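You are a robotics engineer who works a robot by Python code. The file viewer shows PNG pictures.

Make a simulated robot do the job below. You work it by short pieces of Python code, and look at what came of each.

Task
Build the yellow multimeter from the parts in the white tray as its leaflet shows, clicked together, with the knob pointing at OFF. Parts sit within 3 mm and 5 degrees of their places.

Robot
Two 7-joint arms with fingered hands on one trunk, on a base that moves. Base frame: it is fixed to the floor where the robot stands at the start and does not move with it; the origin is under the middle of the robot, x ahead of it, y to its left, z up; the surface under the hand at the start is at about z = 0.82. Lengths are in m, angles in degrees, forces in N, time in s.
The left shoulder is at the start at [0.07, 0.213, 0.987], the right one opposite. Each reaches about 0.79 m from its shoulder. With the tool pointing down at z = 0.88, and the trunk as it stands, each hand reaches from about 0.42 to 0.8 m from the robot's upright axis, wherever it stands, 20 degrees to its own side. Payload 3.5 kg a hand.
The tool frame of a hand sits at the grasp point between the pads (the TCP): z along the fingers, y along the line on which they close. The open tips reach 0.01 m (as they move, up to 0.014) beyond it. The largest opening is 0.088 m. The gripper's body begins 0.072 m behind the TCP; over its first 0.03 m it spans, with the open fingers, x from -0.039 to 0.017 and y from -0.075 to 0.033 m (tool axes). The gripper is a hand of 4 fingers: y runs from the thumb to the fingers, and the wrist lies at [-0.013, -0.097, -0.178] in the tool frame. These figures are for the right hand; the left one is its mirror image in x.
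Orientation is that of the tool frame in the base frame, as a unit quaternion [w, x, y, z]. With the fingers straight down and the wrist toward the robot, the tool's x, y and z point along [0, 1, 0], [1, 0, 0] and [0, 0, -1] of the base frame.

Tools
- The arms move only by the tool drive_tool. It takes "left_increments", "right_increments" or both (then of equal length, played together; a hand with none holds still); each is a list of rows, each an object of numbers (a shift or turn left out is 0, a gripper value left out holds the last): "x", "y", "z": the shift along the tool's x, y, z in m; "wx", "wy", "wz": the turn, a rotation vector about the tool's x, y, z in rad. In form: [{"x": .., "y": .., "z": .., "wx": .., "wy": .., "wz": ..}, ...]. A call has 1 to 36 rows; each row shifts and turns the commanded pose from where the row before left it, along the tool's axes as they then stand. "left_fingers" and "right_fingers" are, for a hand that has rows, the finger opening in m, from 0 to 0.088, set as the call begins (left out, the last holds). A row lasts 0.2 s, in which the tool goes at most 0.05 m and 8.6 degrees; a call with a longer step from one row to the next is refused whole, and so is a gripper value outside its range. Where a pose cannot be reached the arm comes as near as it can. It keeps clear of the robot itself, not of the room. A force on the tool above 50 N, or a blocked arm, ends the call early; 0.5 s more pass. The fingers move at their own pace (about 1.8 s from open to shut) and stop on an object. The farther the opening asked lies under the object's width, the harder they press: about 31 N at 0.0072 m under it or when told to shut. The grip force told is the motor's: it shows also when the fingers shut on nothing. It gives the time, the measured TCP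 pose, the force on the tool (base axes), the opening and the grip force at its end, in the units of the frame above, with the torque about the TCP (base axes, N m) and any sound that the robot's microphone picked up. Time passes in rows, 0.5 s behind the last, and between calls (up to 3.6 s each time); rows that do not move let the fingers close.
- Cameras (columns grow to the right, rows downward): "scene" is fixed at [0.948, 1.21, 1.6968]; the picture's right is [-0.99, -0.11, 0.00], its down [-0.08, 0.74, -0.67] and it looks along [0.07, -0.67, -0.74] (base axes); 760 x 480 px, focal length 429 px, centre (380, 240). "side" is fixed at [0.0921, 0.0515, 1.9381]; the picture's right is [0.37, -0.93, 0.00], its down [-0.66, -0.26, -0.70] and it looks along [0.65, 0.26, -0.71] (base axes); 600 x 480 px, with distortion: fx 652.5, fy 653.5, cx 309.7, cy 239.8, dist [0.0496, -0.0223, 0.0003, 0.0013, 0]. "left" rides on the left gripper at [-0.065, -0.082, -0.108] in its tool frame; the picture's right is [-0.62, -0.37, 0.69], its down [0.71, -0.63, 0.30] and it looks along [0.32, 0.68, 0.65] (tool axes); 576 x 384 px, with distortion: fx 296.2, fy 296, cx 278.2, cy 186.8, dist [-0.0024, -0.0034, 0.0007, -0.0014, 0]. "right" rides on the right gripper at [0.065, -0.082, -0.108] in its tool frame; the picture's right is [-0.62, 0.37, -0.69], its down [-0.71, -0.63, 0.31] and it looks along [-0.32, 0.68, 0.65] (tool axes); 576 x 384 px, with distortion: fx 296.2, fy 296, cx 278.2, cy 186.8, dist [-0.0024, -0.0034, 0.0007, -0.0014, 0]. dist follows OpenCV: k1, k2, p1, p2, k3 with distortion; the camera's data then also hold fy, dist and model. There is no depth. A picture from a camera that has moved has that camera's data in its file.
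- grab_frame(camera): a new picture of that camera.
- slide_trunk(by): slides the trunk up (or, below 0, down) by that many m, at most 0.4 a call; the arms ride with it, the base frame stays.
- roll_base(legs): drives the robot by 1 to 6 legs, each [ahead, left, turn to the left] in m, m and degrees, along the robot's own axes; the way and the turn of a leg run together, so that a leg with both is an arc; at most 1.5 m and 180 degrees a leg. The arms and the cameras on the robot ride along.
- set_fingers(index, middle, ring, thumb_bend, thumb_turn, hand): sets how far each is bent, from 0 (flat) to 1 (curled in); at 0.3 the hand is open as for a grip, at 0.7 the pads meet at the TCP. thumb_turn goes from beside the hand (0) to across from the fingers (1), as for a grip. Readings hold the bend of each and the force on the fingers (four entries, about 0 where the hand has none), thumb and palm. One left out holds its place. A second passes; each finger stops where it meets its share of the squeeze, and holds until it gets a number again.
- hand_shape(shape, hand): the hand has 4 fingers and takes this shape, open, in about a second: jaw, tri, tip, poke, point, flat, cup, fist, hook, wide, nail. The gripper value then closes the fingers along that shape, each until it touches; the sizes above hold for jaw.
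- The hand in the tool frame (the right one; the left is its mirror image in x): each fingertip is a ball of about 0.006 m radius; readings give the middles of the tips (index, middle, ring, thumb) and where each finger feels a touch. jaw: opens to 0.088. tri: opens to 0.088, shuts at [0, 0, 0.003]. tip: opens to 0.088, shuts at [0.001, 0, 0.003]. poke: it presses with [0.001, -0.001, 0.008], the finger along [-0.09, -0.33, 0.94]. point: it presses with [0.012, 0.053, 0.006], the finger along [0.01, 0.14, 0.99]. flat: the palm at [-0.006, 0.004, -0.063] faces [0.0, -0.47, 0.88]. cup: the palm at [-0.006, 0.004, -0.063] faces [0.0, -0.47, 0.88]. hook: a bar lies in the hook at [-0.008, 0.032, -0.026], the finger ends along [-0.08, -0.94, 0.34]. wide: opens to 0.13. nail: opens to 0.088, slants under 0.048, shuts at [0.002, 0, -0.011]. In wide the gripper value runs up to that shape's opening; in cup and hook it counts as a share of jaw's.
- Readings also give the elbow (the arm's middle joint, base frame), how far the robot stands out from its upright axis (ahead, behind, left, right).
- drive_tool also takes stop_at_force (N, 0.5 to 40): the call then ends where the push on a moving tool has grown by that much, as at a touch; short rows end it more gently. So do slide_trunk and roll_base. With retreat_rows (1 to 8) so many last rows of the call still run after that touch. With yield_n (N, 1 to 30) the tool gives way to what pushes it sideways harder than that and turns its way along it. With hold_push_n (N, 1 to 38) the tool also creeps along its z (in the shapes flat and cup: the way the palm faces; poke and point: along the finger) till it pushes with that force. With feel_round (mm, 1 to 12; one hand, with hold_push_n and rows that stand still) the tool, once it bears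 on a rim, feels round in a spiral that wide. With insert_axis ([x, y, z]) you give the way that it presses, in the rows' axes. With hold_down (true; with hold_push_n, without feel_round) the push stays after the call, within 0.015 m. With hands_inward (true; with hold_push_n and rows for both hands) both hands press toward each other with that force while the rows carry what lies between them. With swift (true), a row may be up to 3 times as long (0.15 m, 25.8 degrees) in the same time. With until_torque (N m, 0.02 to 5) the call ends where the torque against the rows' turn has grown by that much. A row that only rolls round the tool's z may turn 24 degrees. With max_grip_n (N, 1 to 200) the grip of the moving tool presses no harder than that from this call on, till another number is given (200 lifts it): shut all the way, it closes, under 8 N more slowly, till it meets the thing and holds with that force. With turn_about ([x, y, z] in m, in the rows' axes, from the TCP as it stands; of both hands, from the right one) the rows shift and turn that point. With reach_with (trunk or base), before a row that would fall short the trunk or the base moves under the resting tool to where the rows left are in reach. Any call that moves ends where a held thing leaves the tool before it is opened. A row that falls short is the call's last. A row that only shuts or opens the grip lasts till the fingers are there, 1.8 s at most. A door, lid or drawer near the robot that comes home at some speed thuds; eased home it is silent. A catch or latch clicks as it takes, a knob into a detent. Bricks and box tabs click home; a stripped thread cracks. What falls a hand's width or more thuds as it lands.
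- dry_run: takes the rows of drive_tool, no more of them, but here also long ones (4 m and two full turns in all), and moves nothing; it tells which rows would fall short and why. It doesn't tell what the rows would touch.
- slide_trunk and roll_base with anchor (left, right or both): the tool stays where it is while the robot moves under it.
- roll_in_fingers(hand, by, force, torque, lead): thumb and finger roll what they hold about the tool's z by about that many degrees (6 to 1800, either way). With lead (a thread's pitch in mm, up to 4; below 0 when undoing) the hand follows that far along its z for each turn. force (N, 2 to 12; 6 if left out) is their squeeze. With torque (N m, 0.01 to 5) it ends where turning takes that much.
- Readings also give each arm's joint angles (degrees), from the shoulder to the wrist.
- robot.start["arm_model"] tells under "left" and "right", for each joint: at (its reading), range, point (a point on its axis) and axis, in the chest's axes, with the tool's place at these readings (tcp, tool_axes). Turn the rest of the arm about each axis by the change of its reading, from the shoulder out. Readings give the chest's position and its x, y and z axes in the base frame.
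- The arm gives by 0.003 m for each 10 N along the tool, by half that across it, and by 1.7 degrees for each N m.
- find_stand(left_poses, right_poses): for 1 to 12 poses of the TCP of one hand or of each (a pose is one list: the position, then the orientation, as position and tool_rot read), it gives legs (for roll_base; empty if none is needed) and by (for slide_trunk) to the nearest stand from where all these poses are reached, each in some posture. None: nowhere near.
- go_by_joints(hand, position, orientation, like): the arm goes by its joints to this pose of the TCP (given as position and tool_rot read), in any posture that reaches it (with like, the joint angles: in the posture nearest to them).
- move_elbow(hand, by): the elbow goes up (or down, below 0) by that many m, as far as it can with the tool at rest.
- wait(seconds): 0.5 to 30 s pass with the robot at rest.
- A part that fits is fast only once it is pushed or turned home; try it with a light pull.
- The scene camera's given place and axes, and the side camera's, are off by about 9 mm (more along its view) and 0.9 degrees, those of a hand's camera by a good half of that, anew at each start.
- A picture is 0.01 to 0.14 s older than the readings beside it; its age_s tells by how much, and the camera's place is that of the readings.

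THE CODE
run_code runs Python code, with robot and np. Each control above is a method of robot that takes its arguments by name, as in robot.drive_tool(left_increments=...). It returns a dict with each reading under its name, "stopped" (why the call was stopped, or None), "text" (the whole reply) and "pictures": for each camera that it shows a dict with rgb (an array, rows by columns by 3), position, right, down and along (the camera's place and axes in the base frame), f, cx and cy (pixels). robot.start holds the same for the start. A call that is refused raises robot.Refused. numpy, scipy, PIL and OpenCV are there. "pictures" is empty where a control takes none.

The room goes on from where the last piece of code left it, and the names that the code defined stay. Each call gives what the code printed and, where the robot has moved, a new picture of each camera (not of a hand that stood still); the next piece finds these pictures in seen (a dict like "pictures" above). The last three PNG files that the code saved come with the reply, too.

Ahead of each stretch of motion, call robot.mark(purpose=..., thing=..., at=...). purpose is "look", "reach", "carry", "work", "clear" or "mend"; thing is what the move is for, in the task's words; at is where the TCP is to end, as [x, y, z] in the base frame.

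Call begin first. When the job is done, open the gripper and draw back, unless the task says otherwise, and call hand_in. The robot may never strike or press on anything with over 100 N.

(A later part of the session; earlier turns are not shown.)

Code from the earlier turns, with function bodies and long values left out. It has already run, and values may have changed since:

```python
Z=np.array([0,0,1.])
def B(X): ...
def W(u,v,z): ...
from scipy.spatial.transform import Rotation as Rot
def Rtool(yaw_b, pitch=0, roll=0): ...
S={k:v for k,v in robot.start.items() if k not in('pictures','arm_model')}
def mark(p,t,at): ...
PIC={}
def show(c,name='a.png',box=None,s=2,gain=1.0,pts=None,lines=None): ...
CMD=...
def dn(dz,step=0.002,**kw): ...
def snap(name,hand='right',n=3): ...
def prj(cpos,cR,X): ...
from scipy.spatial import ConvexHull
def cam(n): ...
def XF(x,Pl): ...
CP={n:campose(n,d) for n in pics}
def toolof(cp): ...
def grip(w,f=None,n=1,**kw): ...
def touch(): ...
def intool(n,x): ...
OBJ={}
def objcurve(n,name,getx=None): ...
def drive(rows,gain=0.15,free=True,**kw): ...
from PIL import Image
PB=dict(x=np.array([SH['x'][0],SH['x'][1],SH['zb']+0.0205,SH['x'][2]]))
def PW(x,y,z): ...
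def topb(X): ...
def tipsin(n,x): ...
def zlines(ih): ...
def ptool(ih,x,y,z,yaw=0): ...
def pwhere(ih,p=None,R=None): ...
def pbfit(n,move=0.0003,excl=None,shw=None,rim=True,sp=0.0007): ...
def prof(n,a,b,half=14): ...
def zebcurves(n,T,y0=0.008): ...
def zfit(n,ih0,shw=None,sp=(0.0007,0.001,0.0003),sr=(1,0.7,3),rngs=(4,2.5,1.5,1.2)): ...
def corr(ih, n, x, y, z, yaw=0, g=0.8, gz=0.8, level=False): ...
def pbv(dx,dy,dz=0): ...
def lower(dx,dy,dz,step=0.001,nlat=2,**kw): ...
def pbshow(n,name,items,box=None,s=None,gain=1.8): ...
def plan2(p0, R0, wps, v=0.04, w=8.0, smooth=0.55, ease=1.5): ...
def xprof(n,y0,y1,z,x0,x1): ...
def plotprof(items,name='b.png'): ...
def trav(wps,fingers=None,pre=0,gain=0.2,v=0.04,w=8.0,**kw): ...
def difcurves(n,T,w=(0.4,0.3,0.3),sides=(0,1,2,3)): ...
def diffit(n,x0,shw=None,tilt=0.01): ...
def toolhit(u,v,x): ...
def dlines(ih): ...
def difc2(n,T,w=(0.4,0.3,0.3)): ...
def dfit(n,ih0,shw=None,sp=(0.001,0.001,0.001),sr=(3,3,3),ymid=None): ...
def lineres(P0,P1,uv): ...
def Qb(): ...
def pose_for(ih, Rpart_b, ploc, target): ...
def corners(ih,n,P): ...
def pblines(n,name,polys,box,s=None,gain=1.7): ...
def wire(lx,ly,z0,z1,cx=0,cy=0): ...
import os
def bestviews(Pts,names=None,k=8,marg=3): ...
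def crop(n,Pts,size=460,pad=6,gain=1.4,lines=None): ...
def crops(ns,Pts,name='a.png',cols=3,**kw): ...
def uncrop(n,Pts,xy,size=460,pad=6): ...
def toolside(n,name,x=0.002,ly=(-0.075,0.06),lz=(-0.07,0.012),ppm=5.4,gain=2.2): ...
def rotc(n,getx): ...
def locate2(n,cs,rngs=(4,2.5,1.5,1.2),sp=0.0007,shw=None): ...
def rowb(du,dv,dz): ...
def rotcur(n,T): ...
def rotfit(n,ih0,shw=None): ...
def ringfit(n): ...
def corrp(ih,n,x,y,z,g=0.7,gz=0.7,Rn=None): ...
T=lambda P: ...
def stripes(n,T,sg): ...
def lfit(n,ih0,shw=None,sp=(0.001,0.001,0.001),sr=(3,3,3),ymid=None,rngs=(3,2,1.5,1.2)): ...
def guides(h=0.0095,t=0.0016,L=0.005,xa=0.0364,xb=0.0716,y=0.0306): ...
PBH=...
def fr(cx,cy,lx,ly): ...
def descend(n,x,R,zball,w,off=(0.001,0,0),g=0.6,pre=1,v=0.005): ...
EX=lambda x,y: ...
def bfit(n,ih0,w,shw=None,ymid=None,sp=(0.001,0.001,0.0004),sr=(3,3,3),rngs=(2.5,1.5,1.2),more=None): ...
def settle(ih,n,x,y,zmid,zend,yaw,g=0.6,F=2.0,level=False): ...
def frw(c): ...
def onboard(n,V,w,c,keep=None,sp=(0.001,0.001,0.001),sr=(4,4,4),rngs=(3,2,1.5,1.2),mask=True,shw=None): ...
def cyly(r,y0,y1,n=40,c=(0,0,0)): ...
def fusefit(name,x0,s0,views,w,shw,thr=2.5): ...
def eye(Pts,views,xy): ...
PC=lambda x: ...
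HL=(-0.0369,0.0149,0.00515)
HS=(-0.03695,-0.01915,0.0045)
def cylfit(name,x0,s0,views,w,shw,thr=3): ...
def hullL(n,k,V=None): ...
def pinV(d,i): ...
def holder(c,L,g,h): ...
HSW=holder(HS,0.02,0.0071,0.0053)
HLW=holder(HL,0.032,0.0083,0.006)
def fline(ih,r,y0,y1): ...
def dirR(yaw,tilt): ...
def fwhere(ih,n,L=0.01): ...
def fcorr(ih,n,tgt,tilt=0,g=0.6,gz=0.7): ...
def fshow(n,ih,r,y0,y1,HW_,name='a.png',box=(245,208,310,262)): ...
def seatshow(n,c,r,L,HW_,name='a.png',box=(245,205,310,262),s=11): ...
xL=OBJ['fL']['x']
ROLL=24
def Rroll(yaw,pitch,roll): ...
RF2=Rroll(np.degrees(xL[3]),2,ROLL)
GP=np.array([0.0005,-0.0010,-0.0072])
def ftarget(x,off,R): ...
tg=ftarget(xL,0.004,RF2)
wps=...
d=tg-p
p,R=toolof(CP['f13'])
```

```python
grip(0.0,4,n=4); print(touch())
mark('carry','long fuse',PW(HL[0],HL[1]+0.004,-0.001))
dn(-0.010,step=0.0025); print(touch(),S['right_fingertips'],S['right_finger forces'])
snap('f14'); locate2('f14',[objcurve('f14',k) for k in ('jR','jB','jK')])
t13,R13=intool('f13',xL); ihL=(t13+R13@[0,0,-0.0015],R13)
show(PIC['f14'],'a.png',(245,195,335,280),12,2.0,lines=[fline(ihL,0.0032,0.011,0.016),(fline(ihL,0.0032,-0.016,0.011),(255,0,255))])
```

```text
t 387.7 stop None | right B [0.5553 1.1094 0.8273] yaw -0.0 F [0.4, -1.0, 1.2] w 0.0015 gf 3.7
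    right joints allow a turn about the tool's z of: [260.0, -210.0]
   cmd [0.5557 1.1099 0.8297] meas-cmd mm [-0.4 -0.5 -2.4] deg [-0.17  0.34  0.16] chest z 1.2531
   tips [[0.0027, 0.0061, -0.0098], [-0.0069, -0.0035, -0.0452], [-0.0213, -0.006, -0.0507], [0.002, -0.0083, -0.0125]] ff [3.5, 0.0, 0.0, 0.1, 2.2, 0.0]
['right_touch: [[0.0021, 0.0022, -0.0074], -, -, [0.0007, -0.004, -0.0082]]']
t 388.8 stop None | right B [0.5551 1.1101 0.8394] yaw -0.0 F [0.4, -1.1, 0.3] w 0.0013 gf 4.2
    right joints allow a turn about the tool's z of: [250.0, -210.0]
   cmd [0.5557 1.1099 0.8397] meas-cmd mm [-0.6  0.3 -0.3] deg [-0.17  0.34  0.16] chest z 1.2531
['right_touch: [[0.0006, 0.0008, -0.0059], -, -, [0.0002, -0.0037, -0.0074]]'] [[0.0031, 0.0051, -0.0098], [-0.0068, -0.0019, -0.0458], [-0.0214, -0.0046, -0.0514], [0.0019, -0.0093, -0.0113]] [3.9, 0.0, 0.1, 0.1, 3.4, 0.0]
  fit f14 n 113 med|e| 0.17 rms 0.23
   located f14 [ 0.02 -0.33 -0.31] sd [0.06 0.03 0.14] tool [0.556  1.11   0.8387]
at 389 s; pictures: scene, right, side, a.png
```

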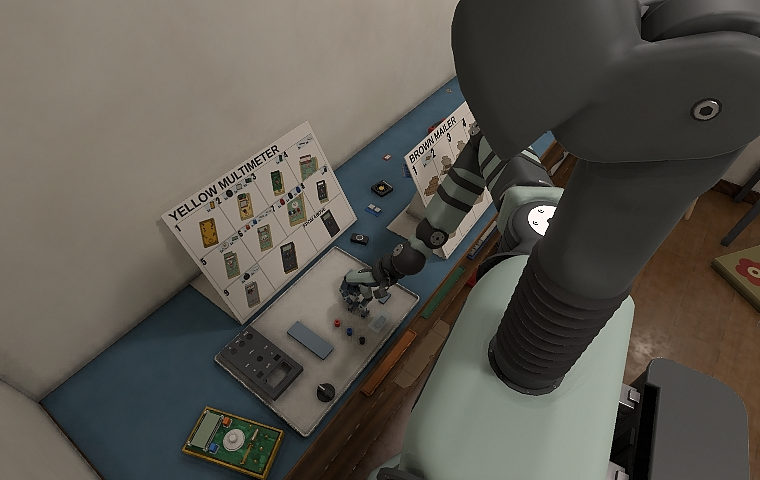

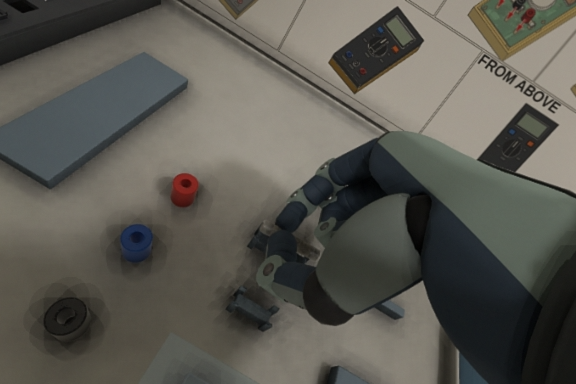

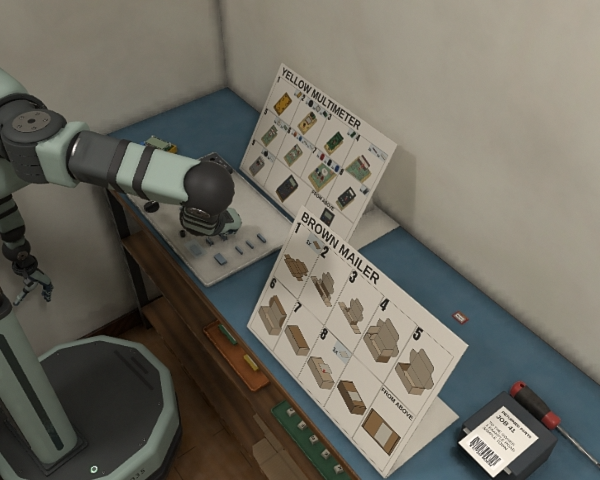

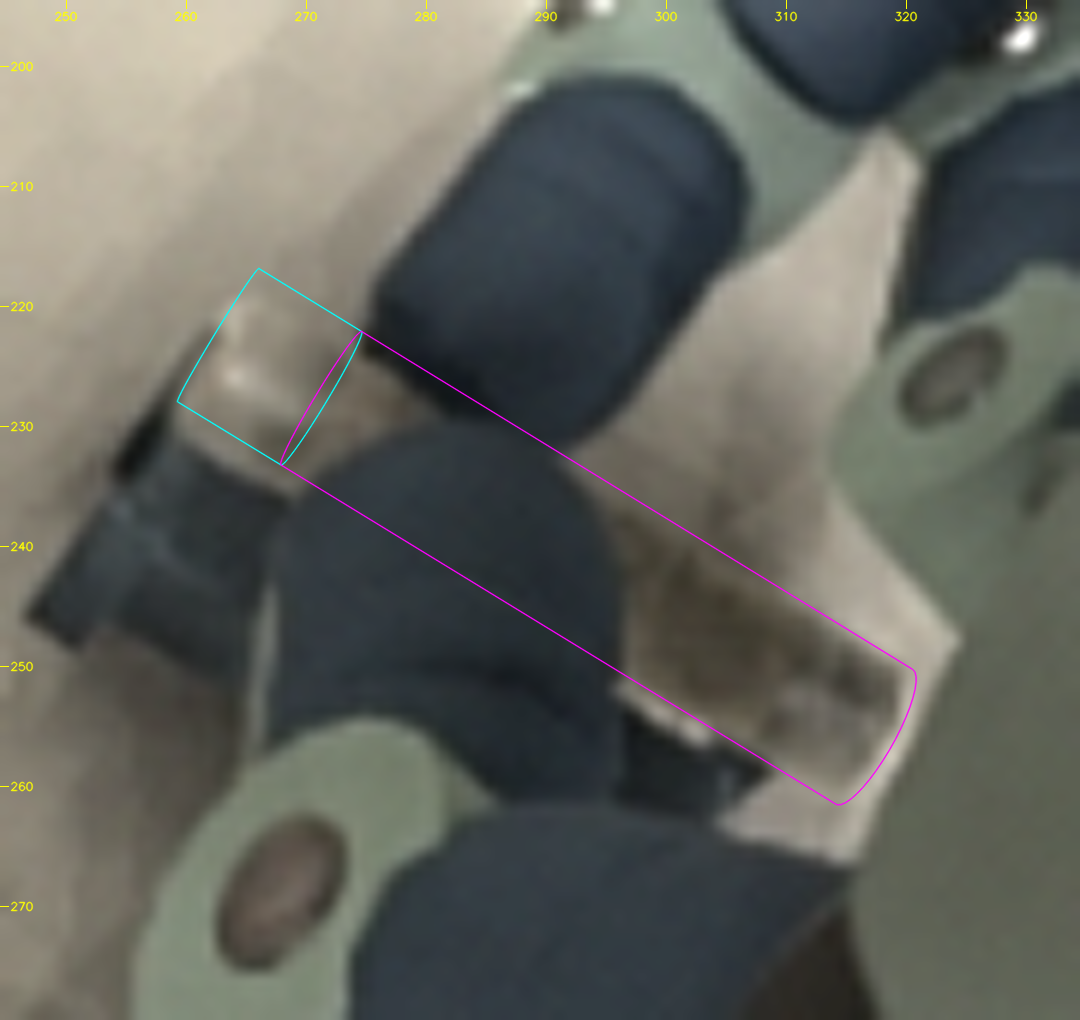

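```python
ihL=(ihL[0]+ihL[1]@[-0.0007,0.0002,0],ihL[1])
Rh=Qb()@Rot.from_euler('y',4,degrees=True).as_matrix()@ihL[1].T; print((Qb().T@Rh).round(2))
hov=PW(HL[0],HL[1],0.0122)-Rh@ihL[0]
trav([(CMD['p']+Z*0.018,CMD['R'],0.012),(W(0.55,1.17,0.866),RF2,0.035),(W(0.507,1.44,0.872),Rh),(hov+Z*0.009,Rh,0.02),(hov,Rh,0.006)],v=0.04)
snap('f15',n=6); print(touch(),S['right_fingertips'],S['right_finger forces']); pbfit('f15',excl=EX); PBH['f15']=PB['x'].copy(); fwhere(ihL,'f15',0.016)
fshow('f15',ihL,0.0032,0.011,0.016,HLW,box=(250,208,325,272))
```

```text
[[ 0.04  0.99 -0.1 ]
 [ 0.91  0.    0.41]
 [ 0.41 -0.11 -0.91]]
t 392.3 stop None | right B [0.5029 1.4843 0.8493] yaw 19.6 F [-0.3, 0.5, 2.5] w 0.0013 gf 3.7
    right joints allow a turn about the tool's z of: [60.0, -140.0]
   cmd [0.5016 1.4817 0.8494] meas-cmd mm [ 1.3  2.6 -0.1] deg [ 0.02 -0.09 -0.16] chest z 1.2538
['right_touch: [[0.0003, 0.0009, -0.0074], [-0.0123, 0.027, -0.0209], -, [0.001, -0.0037, -0.0065]]'] [[0.0031, 0.0051, -0.0098], [-0.0068, -0.0019, -0.0458], [-0.0214, -0.0046, -0.0514], [0.0019, -0.0093, -0.0113]] [3.6, 1.8, 0.0, 0.0, 3.3, 0.1]
   board [0.5434 1.4746 0.8436 0.3645] moved [ 0.17  0.01 -0.    0.07] n 16 med 0.19 cam [-0.88 -0.01  0.71] sd [0.29 0.31 0.3 ]
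   fuse centre [-35.2   17.17  12.5 ] yaw -0.2 tilt -0.2 ends [-35.2  33.2  12.5] [-35.3   1.2  12.6]
at 392 s; pictures: scene, right, side, a.png
```

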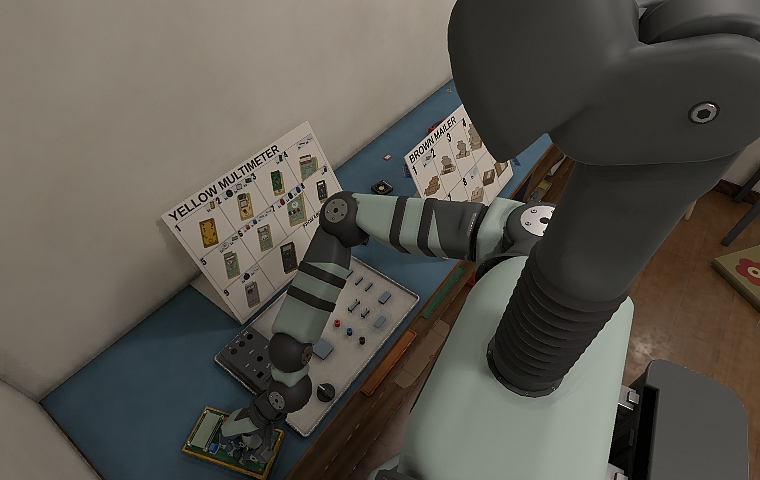

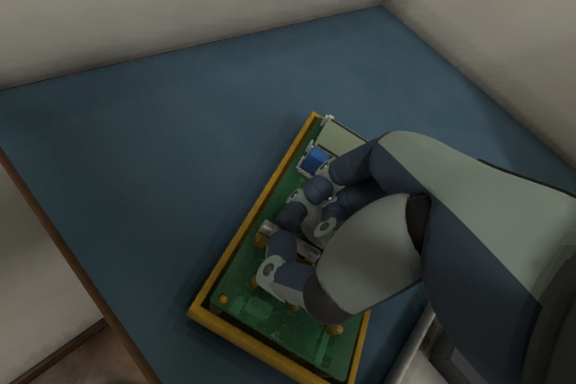

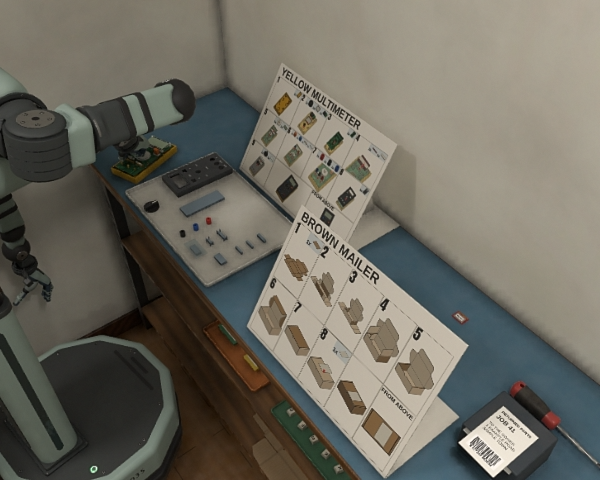

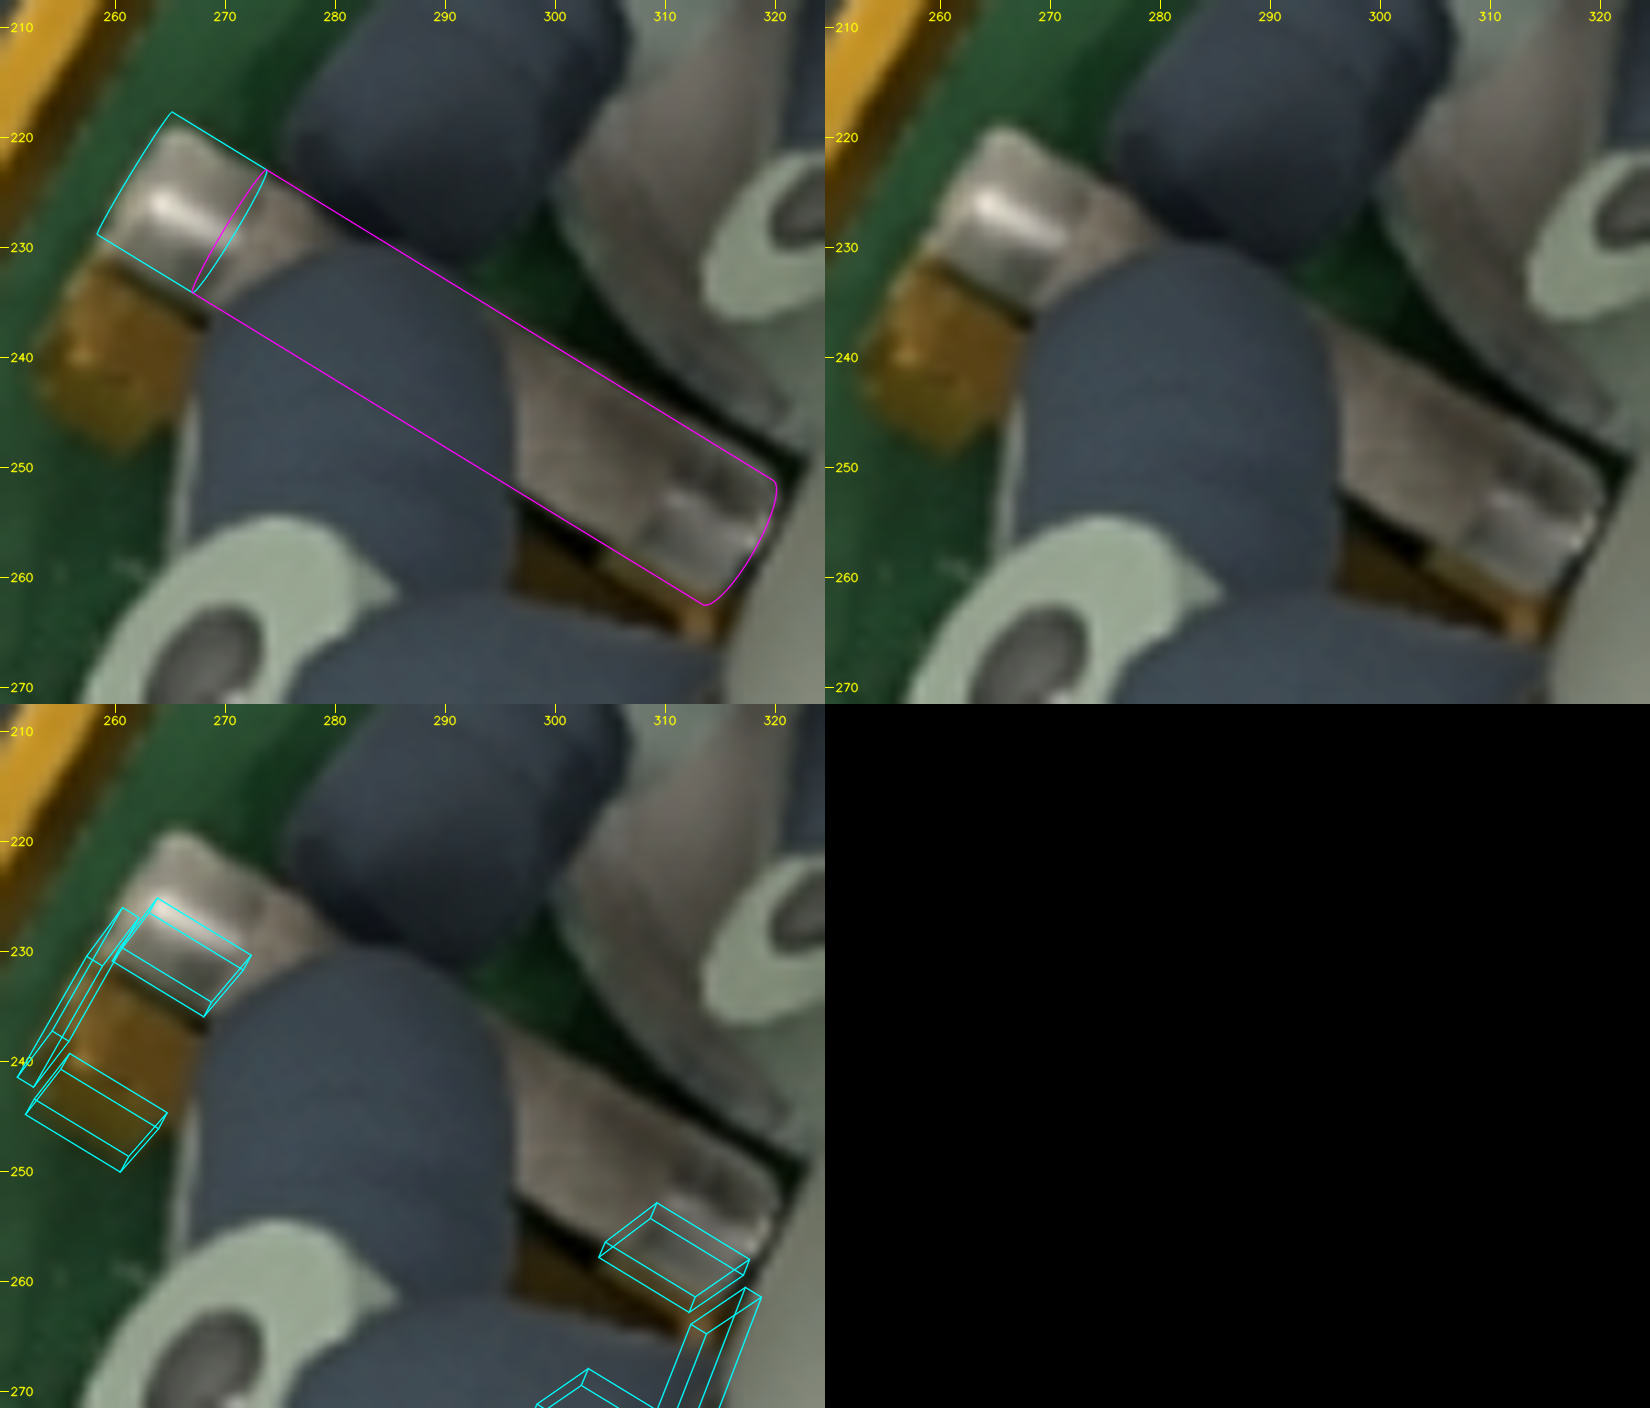

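```python
ihL2=(ihL[0]+ihL[1]@[-0.00025,-0.0001,0],ihL[1]@Rot.from_euler('zx',[0.9,-2.0],degrees=True).as_matrix())
p,R=toolof(CP['f15']); print('knuckle',(topb(p+R@[-0.0123,0.027,-0.0209])*1e3).round(1)); fwhere(ihL2,'f15',0.016)
e=p-CMD['p']; Rt=Qb()@Rot.from_euler('y',-6,degrees=True).as_matrix()@ihL2[1].T
pt=PW(HL[0],HL[1],0.0103)-Rt@ihL2[0]; print('knuckle',(topb(pt+Rt@[-0.0123,0.027,-0.0209])*1e3).round(1),'thumb',(topb(pt+Rt@[0.002,-0.023,-0.0145])*1e3).round(1), B(e)*1e3)
Rc=Rt@R.T@CMD['R']; pc=pt-e*[0.4,0.4,0.6]
trav([(pc+Z*0.002,Rc),(pc,Rc)],v=0.002,w=3.0,free=False)
snap('f16',n=6); print(touch(),S['right_fingertips'],S['right_finger forces']); pbfit('f16',excl=EX); PBH['f16']=PB['x'].copy(); fwhere(ihL2,'f16',0.016)
fshow('f16',ihL2,0.0032,0.011,0.016,HLW,box=(252,212,322,270))
```

```text
knuckle [-6.2  4.  17.2]
   fuse centre [-35.45  17.07  12.52] yaw 0.9 tilt -2.1 ends [-35.7  33.1  11.9] [-35.2   1.1  13.1]
knuckle [-9.1  1.2 19.5] thumb [-58.8  17.3  16.7] [0.7002 2.144  0.2985]
t 394.3 stop None | right B [0.5046 1.4809 0.847 ] yaw 21.1 F [-0.8, 0.4, 0.9] w 0.0009 gf 4.0
    right joints allow a turn about the tool's z of: [70.0, -160.0]
   cmd [0.5027 1.4816 0.8478] meas-cmd mm [ 1.9 -0.7 -0.8] deg [ 0.18  0.06 -0.25] chest z 1.2538
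['right_touch: [[0.0022, 0.0013, -0.0061], -, -, [0.0017, -0.0051, -0.007]]'] [[0.0038, 0.0044, -0.0105], [-0.0068, -0.0019, -0.0458], [-0.0214, -0.0046, -0.0514], [0.0019, -0.0093, -0.0113]] [3.5, 0.1, 0.1, 0.0, 3.8, 0.0]
   board [0.5436 1.4745 0.8436 0.365 ] moved [ 0.2  -0.06 -0.    0.03] n 9 med 0.35 cam [-1.03  0.37  0.61] sd [0.31 0.35 0.36]
   fuse centre [-36.63  13.87  10.37] yaw -0.1 tilt 0.3 ends [-36.6  29.9  10.5] [-36.7  -2.1  10.3]
at 395 s; pictures: scene, right, side, a.png
```

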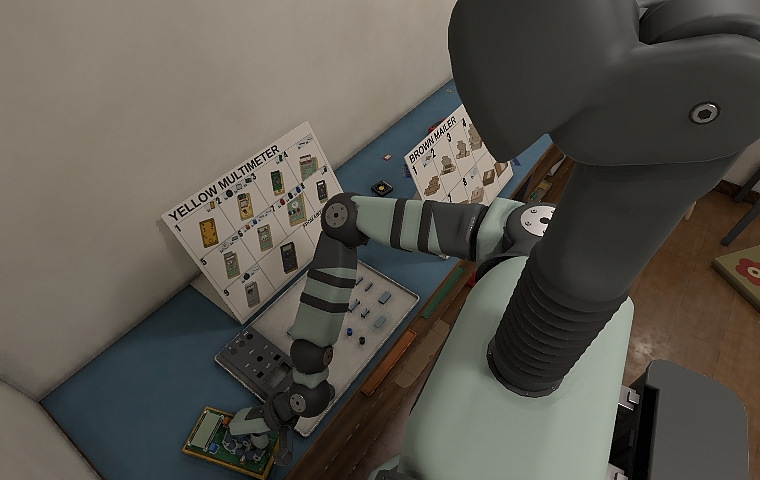

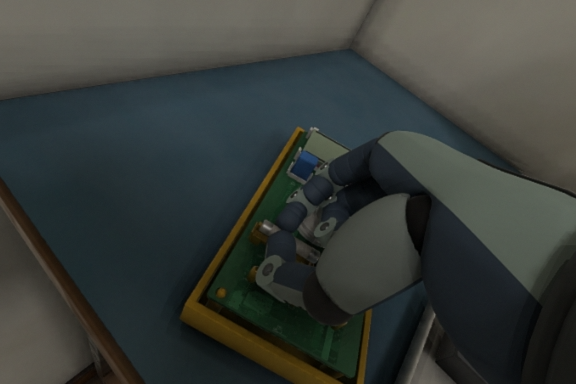

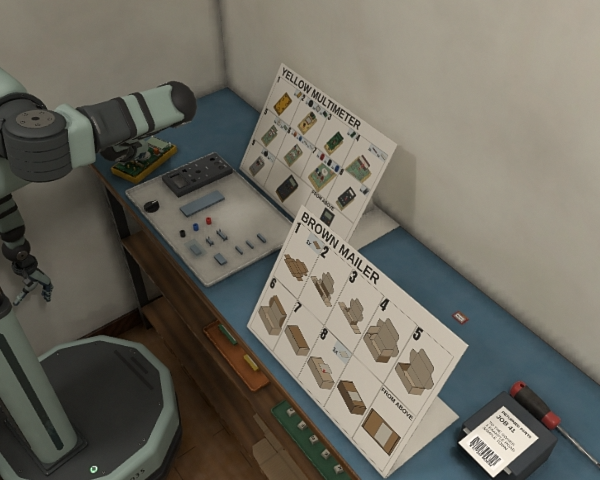

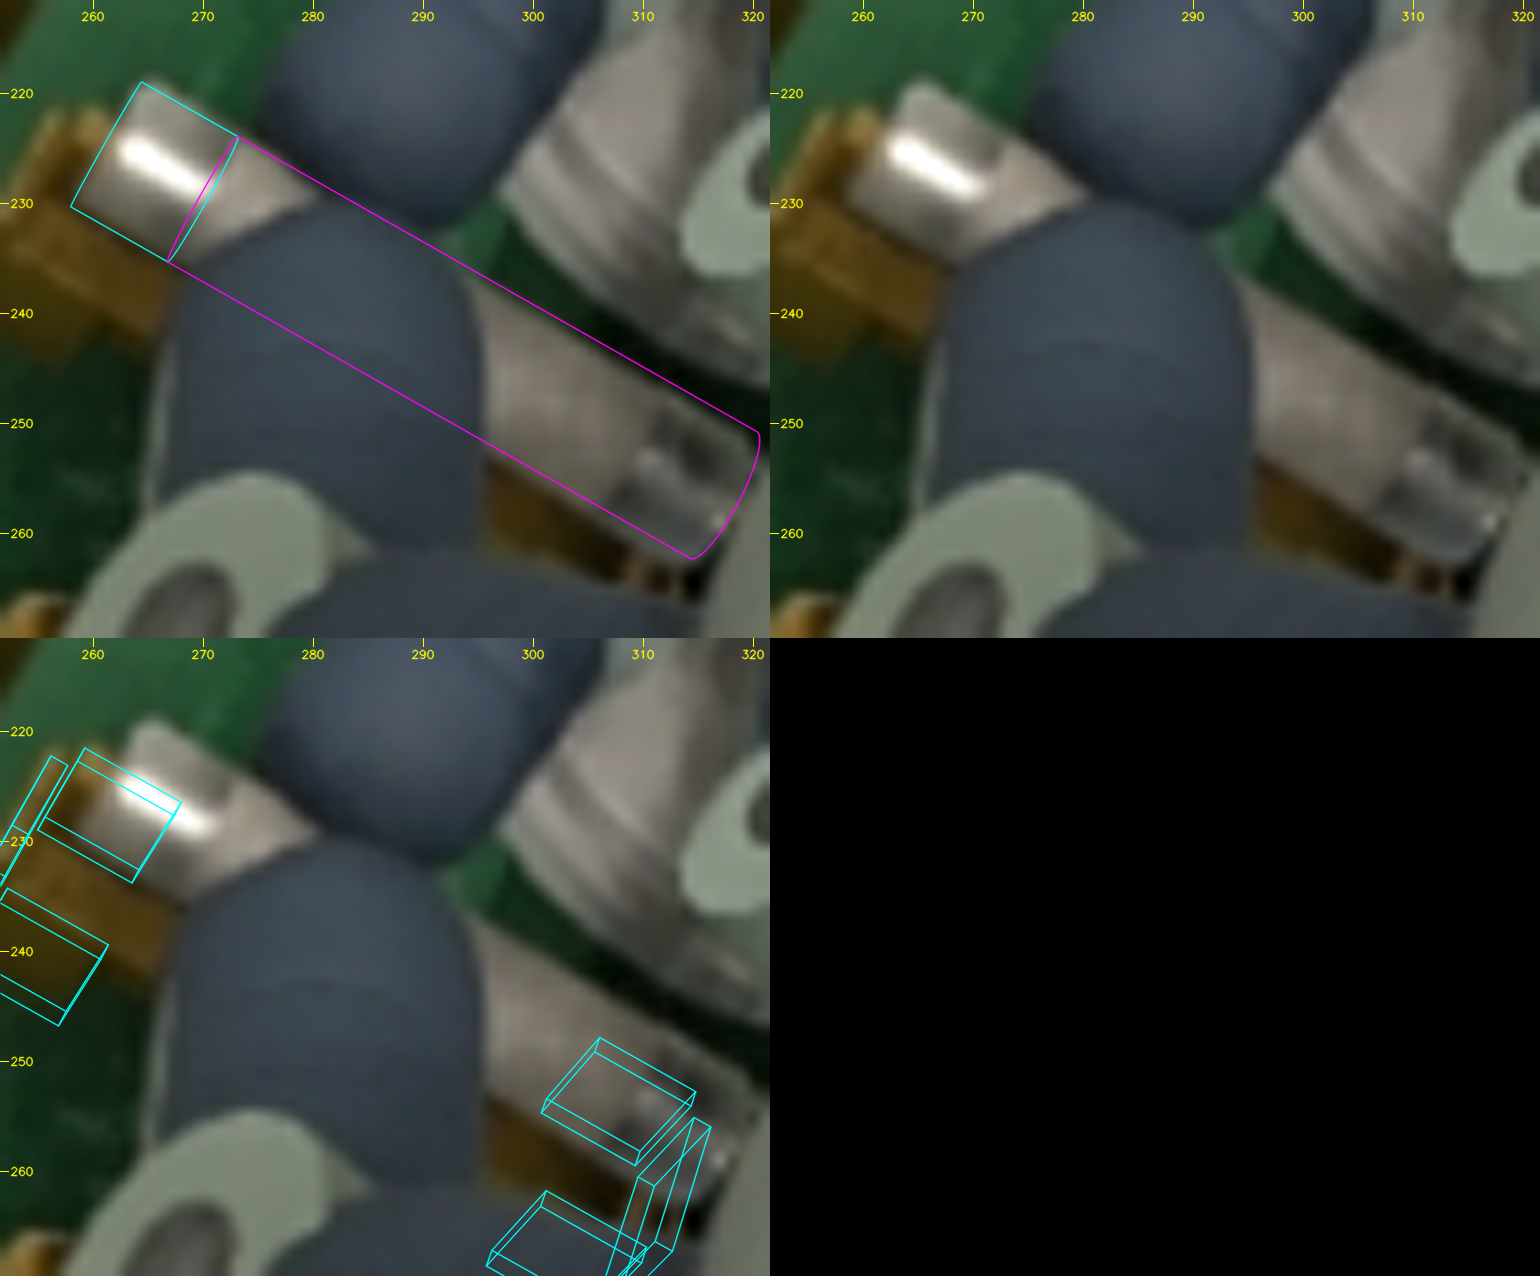

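```python
lower(-0.0001,0.0009,0.0008,step=0.0004,nlat=2,stop_at_force=2.5)
snap('f17',n=8); print(touch(),S['right_finger forces']); PBs=PB['x'].copy(); pbfit('f17',excl=EX,move=0.0001); PBH['f17']=PB['x'].copy(); fwhere(ihL2,'f17',0.016)
fshow('f17',ihL2,0.0032,0.011,0.016,HLW,box=(250,212,322,270))
```

```text
t 395.9 stop None | right B [0.5035 1.4808 0.8451] yaw 21.1 F [0.1, -2.1, 0.4] w 0.001 gf 3.8
    right joints allow a turn about the tool's z of: [50.0, -160.0]
   cmd [0.5023 1.4824 0.847 ] meas-cmd mm [ 1.2 -1.6 -1.9] deg [ 0.13 -0.07 -0.18] chest z 1.2538
['right_touch: [[0.0023, 0.001, -0.006], -, -, [0.0009, -0.0056, -0.0084]]'] [4.3, 0.0, 0.1, 0.0, 3.7, 0.0]
   board [0.5436 1.4745 0.8436 0.3651] moved [-0.   -0.01 -0.    0.01] n 8 med 0.27 cam [0.15 0.6  0.83] sd [0.19 0.22 0.37]
   fuse centre [-36.49  14.12   9.  ] yaw -0.1 tilt 0.2 ends [-36.5  30.1   9.1] [-36.5  -1.9   8.9]
at 396 s; pictures: scene, side, a.png
```

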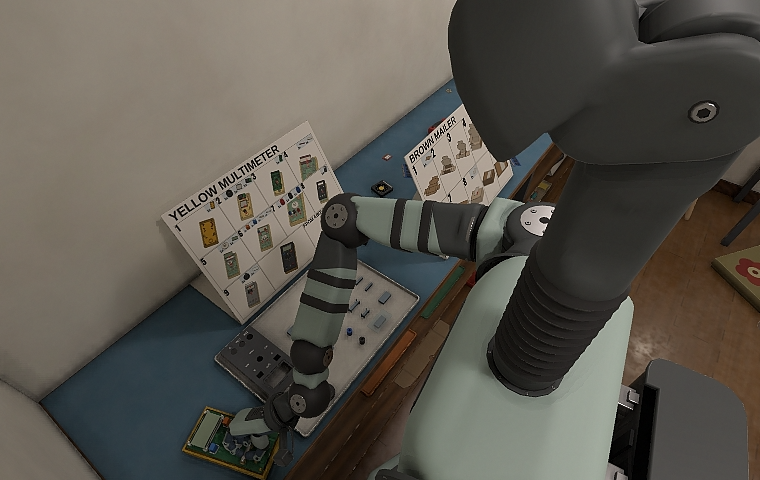

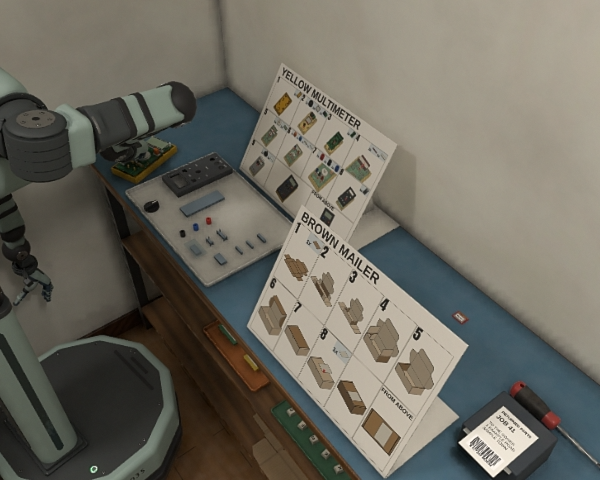

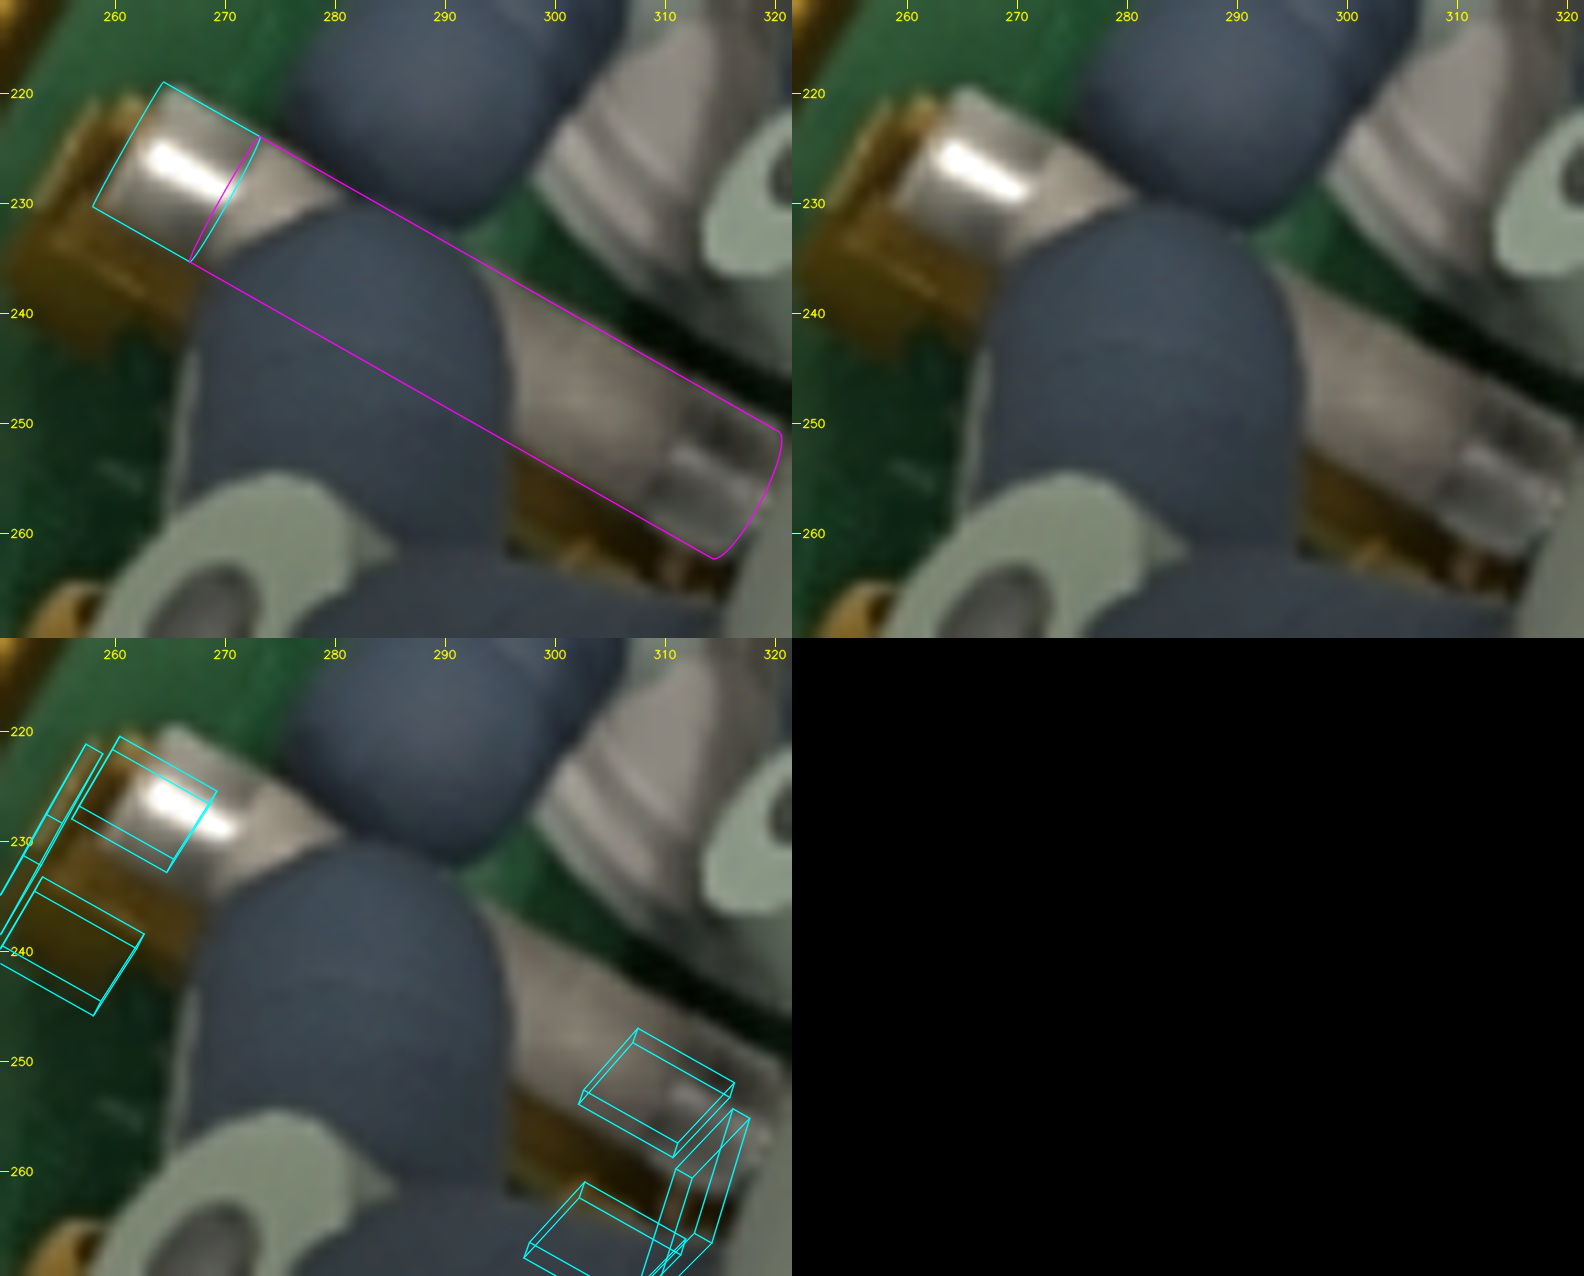

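```python
p1=CMD['p']+Z*0.0013+pbv(-0.0001,0.0002); p2=p1+pbv(-0.0002,0.0008)
trav([(p1,CMD['R'],0.001),(p2,CMD['R'],0.0005)],free=False,gain=0)
snap('f18',n=8); print(touch(),S['right_finger forces']); pbfit('f18',excl=EX,move=0.0001); PBH['f18']=PB['x'].copy()
ihL3=(ihL2[0]+ihL2[1]@[0,-0.00045,0],ihL2[1]); fwhere(ihL3,'f18',0.016)
fshow('f18',ihL3,0.0032,0.011,0.016,HLW,box=(250,212,322,270))
```

```text
t 397.1 stop None | right B [0.5039 1.4818 0.8477] yaw 21.1 F [-0.1, -0.7, 0.3] w 0.001 gf 3.6
    right joints allow a turn about the tool's z of: [70.0, -160.0]
   cmd [0.5017 1.4832 0.8483] meas-cmd mm [ 2.2 -1.5 -0.6] deg [ 0.21  0.16 -0.22] chest z 1.2538
['right_touch: [[0.0032, 0.0007, -0.0062], -, -, [0.0005, -0.005, -0.007]]'] [3.7, 0.1, 0.0, 0.1, 3.4, 0.0]
   board [0.5436 1.4745 0.8436 0.3651] moved [ 0.01 -0.01 -0.    0.  ] n 8 med 0.20 cam [-0.69  0.69  0.13] sd [0.19 0.21 0.36]
   fuse centre [-36.96  15.18  10.28] yaw -0.0 tilt 0.3 ends [-36.9  31.2  10.4] [-37.   -0.8  10.2]
at 397 s; pictures: scene, side, a.png
```

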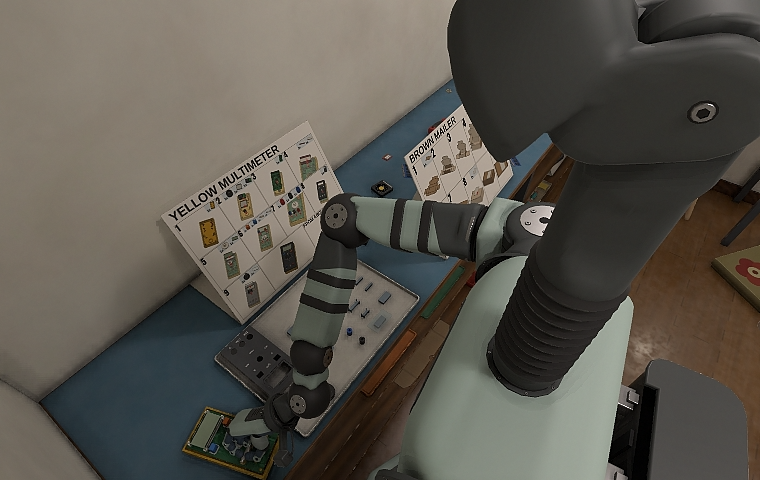

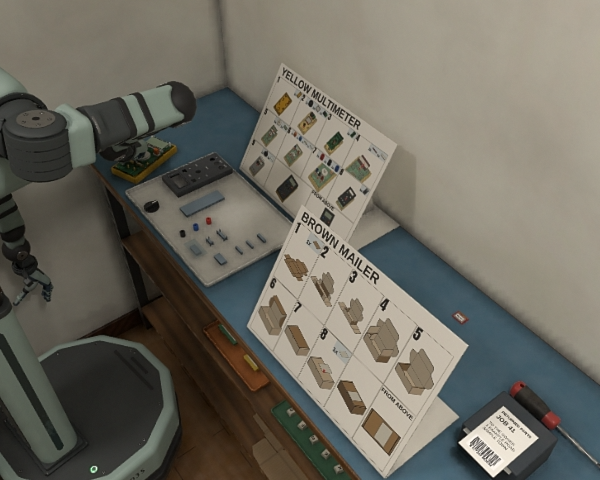

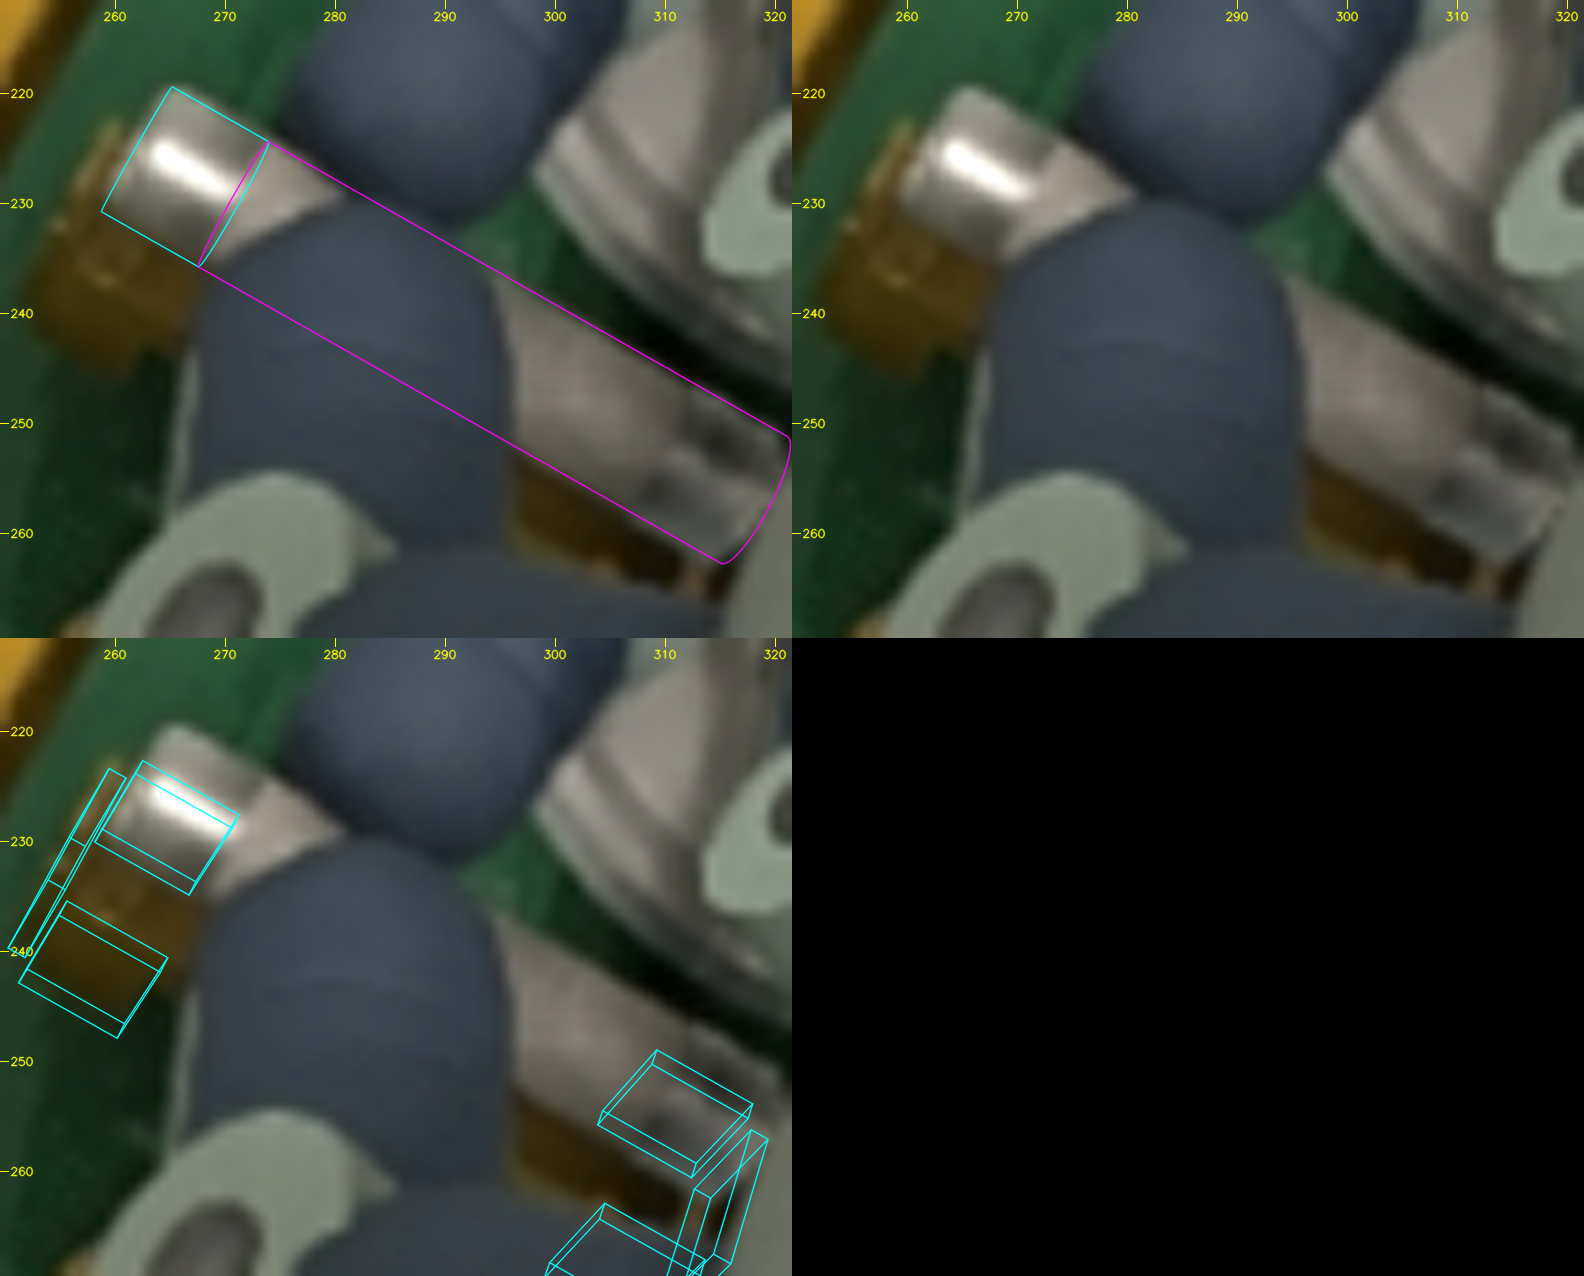

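```python
lower(0.0,0.0,0.005,step=0.0008,nlat=1,stop_at_force=2.5)
snap('f19',n=8); print(touch(),S['right_finger forces']); pbfit('f19',excl=EX,move=0.0001); PBH['f19']=PB['x'].copy(); fwhere(ihL3,'f19',0.016)
fshow('f19',ihL3,0.0032,0.011,0.016,HLW,box=(250,212,322,270))
```

```text
t 398.7 stop stopped in row 5 (right hand): the force on the tool changed by as much as was asked; the commanded pose now lies on the row's line, as far along as the tool got | right B [0.5032 1.4819 0.8462] yaw 21.1 F [-0.7, -0.8, 0.5] w 0.001 gf 4.4
    right joints allow a turn about the tool's z of: [50.0, -160.0] | stopped in row 5 (right hand): the force on the tool changed by as much as was asked; the commanded pose now lies on the row's line, as far along as the tool got
   cmd [0.5017 1.4832 0.8462] meas-cmd mm [ 1.6 -1.4  0. ] deg [ 0.09  0.18 -0.13] chest z 1.2538
['right_touch: [[0.0019, 0.001, -0.0062], -, -, [0.0005, -0.0047, -0.0074]]'] [3.7, 0.0, 0.0, 0.0, 3.7, 0.1]
   board [0.5436 1.4745 0.8436 0.3654] moved [ 0.   -0.01 -0.    0.01] n 8 med 0.21 cam [-0.01  0.77  0.16] sd [0.19 0.21 0.36]
   fuse centre [-36.68  15.68   9.27] yaw -0.1 tilt 0.3 ends [-36.7  31.7   9.3] [-36.7  -0.3   9.2]
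at 399 s; pictures: scene, side, a.png
```

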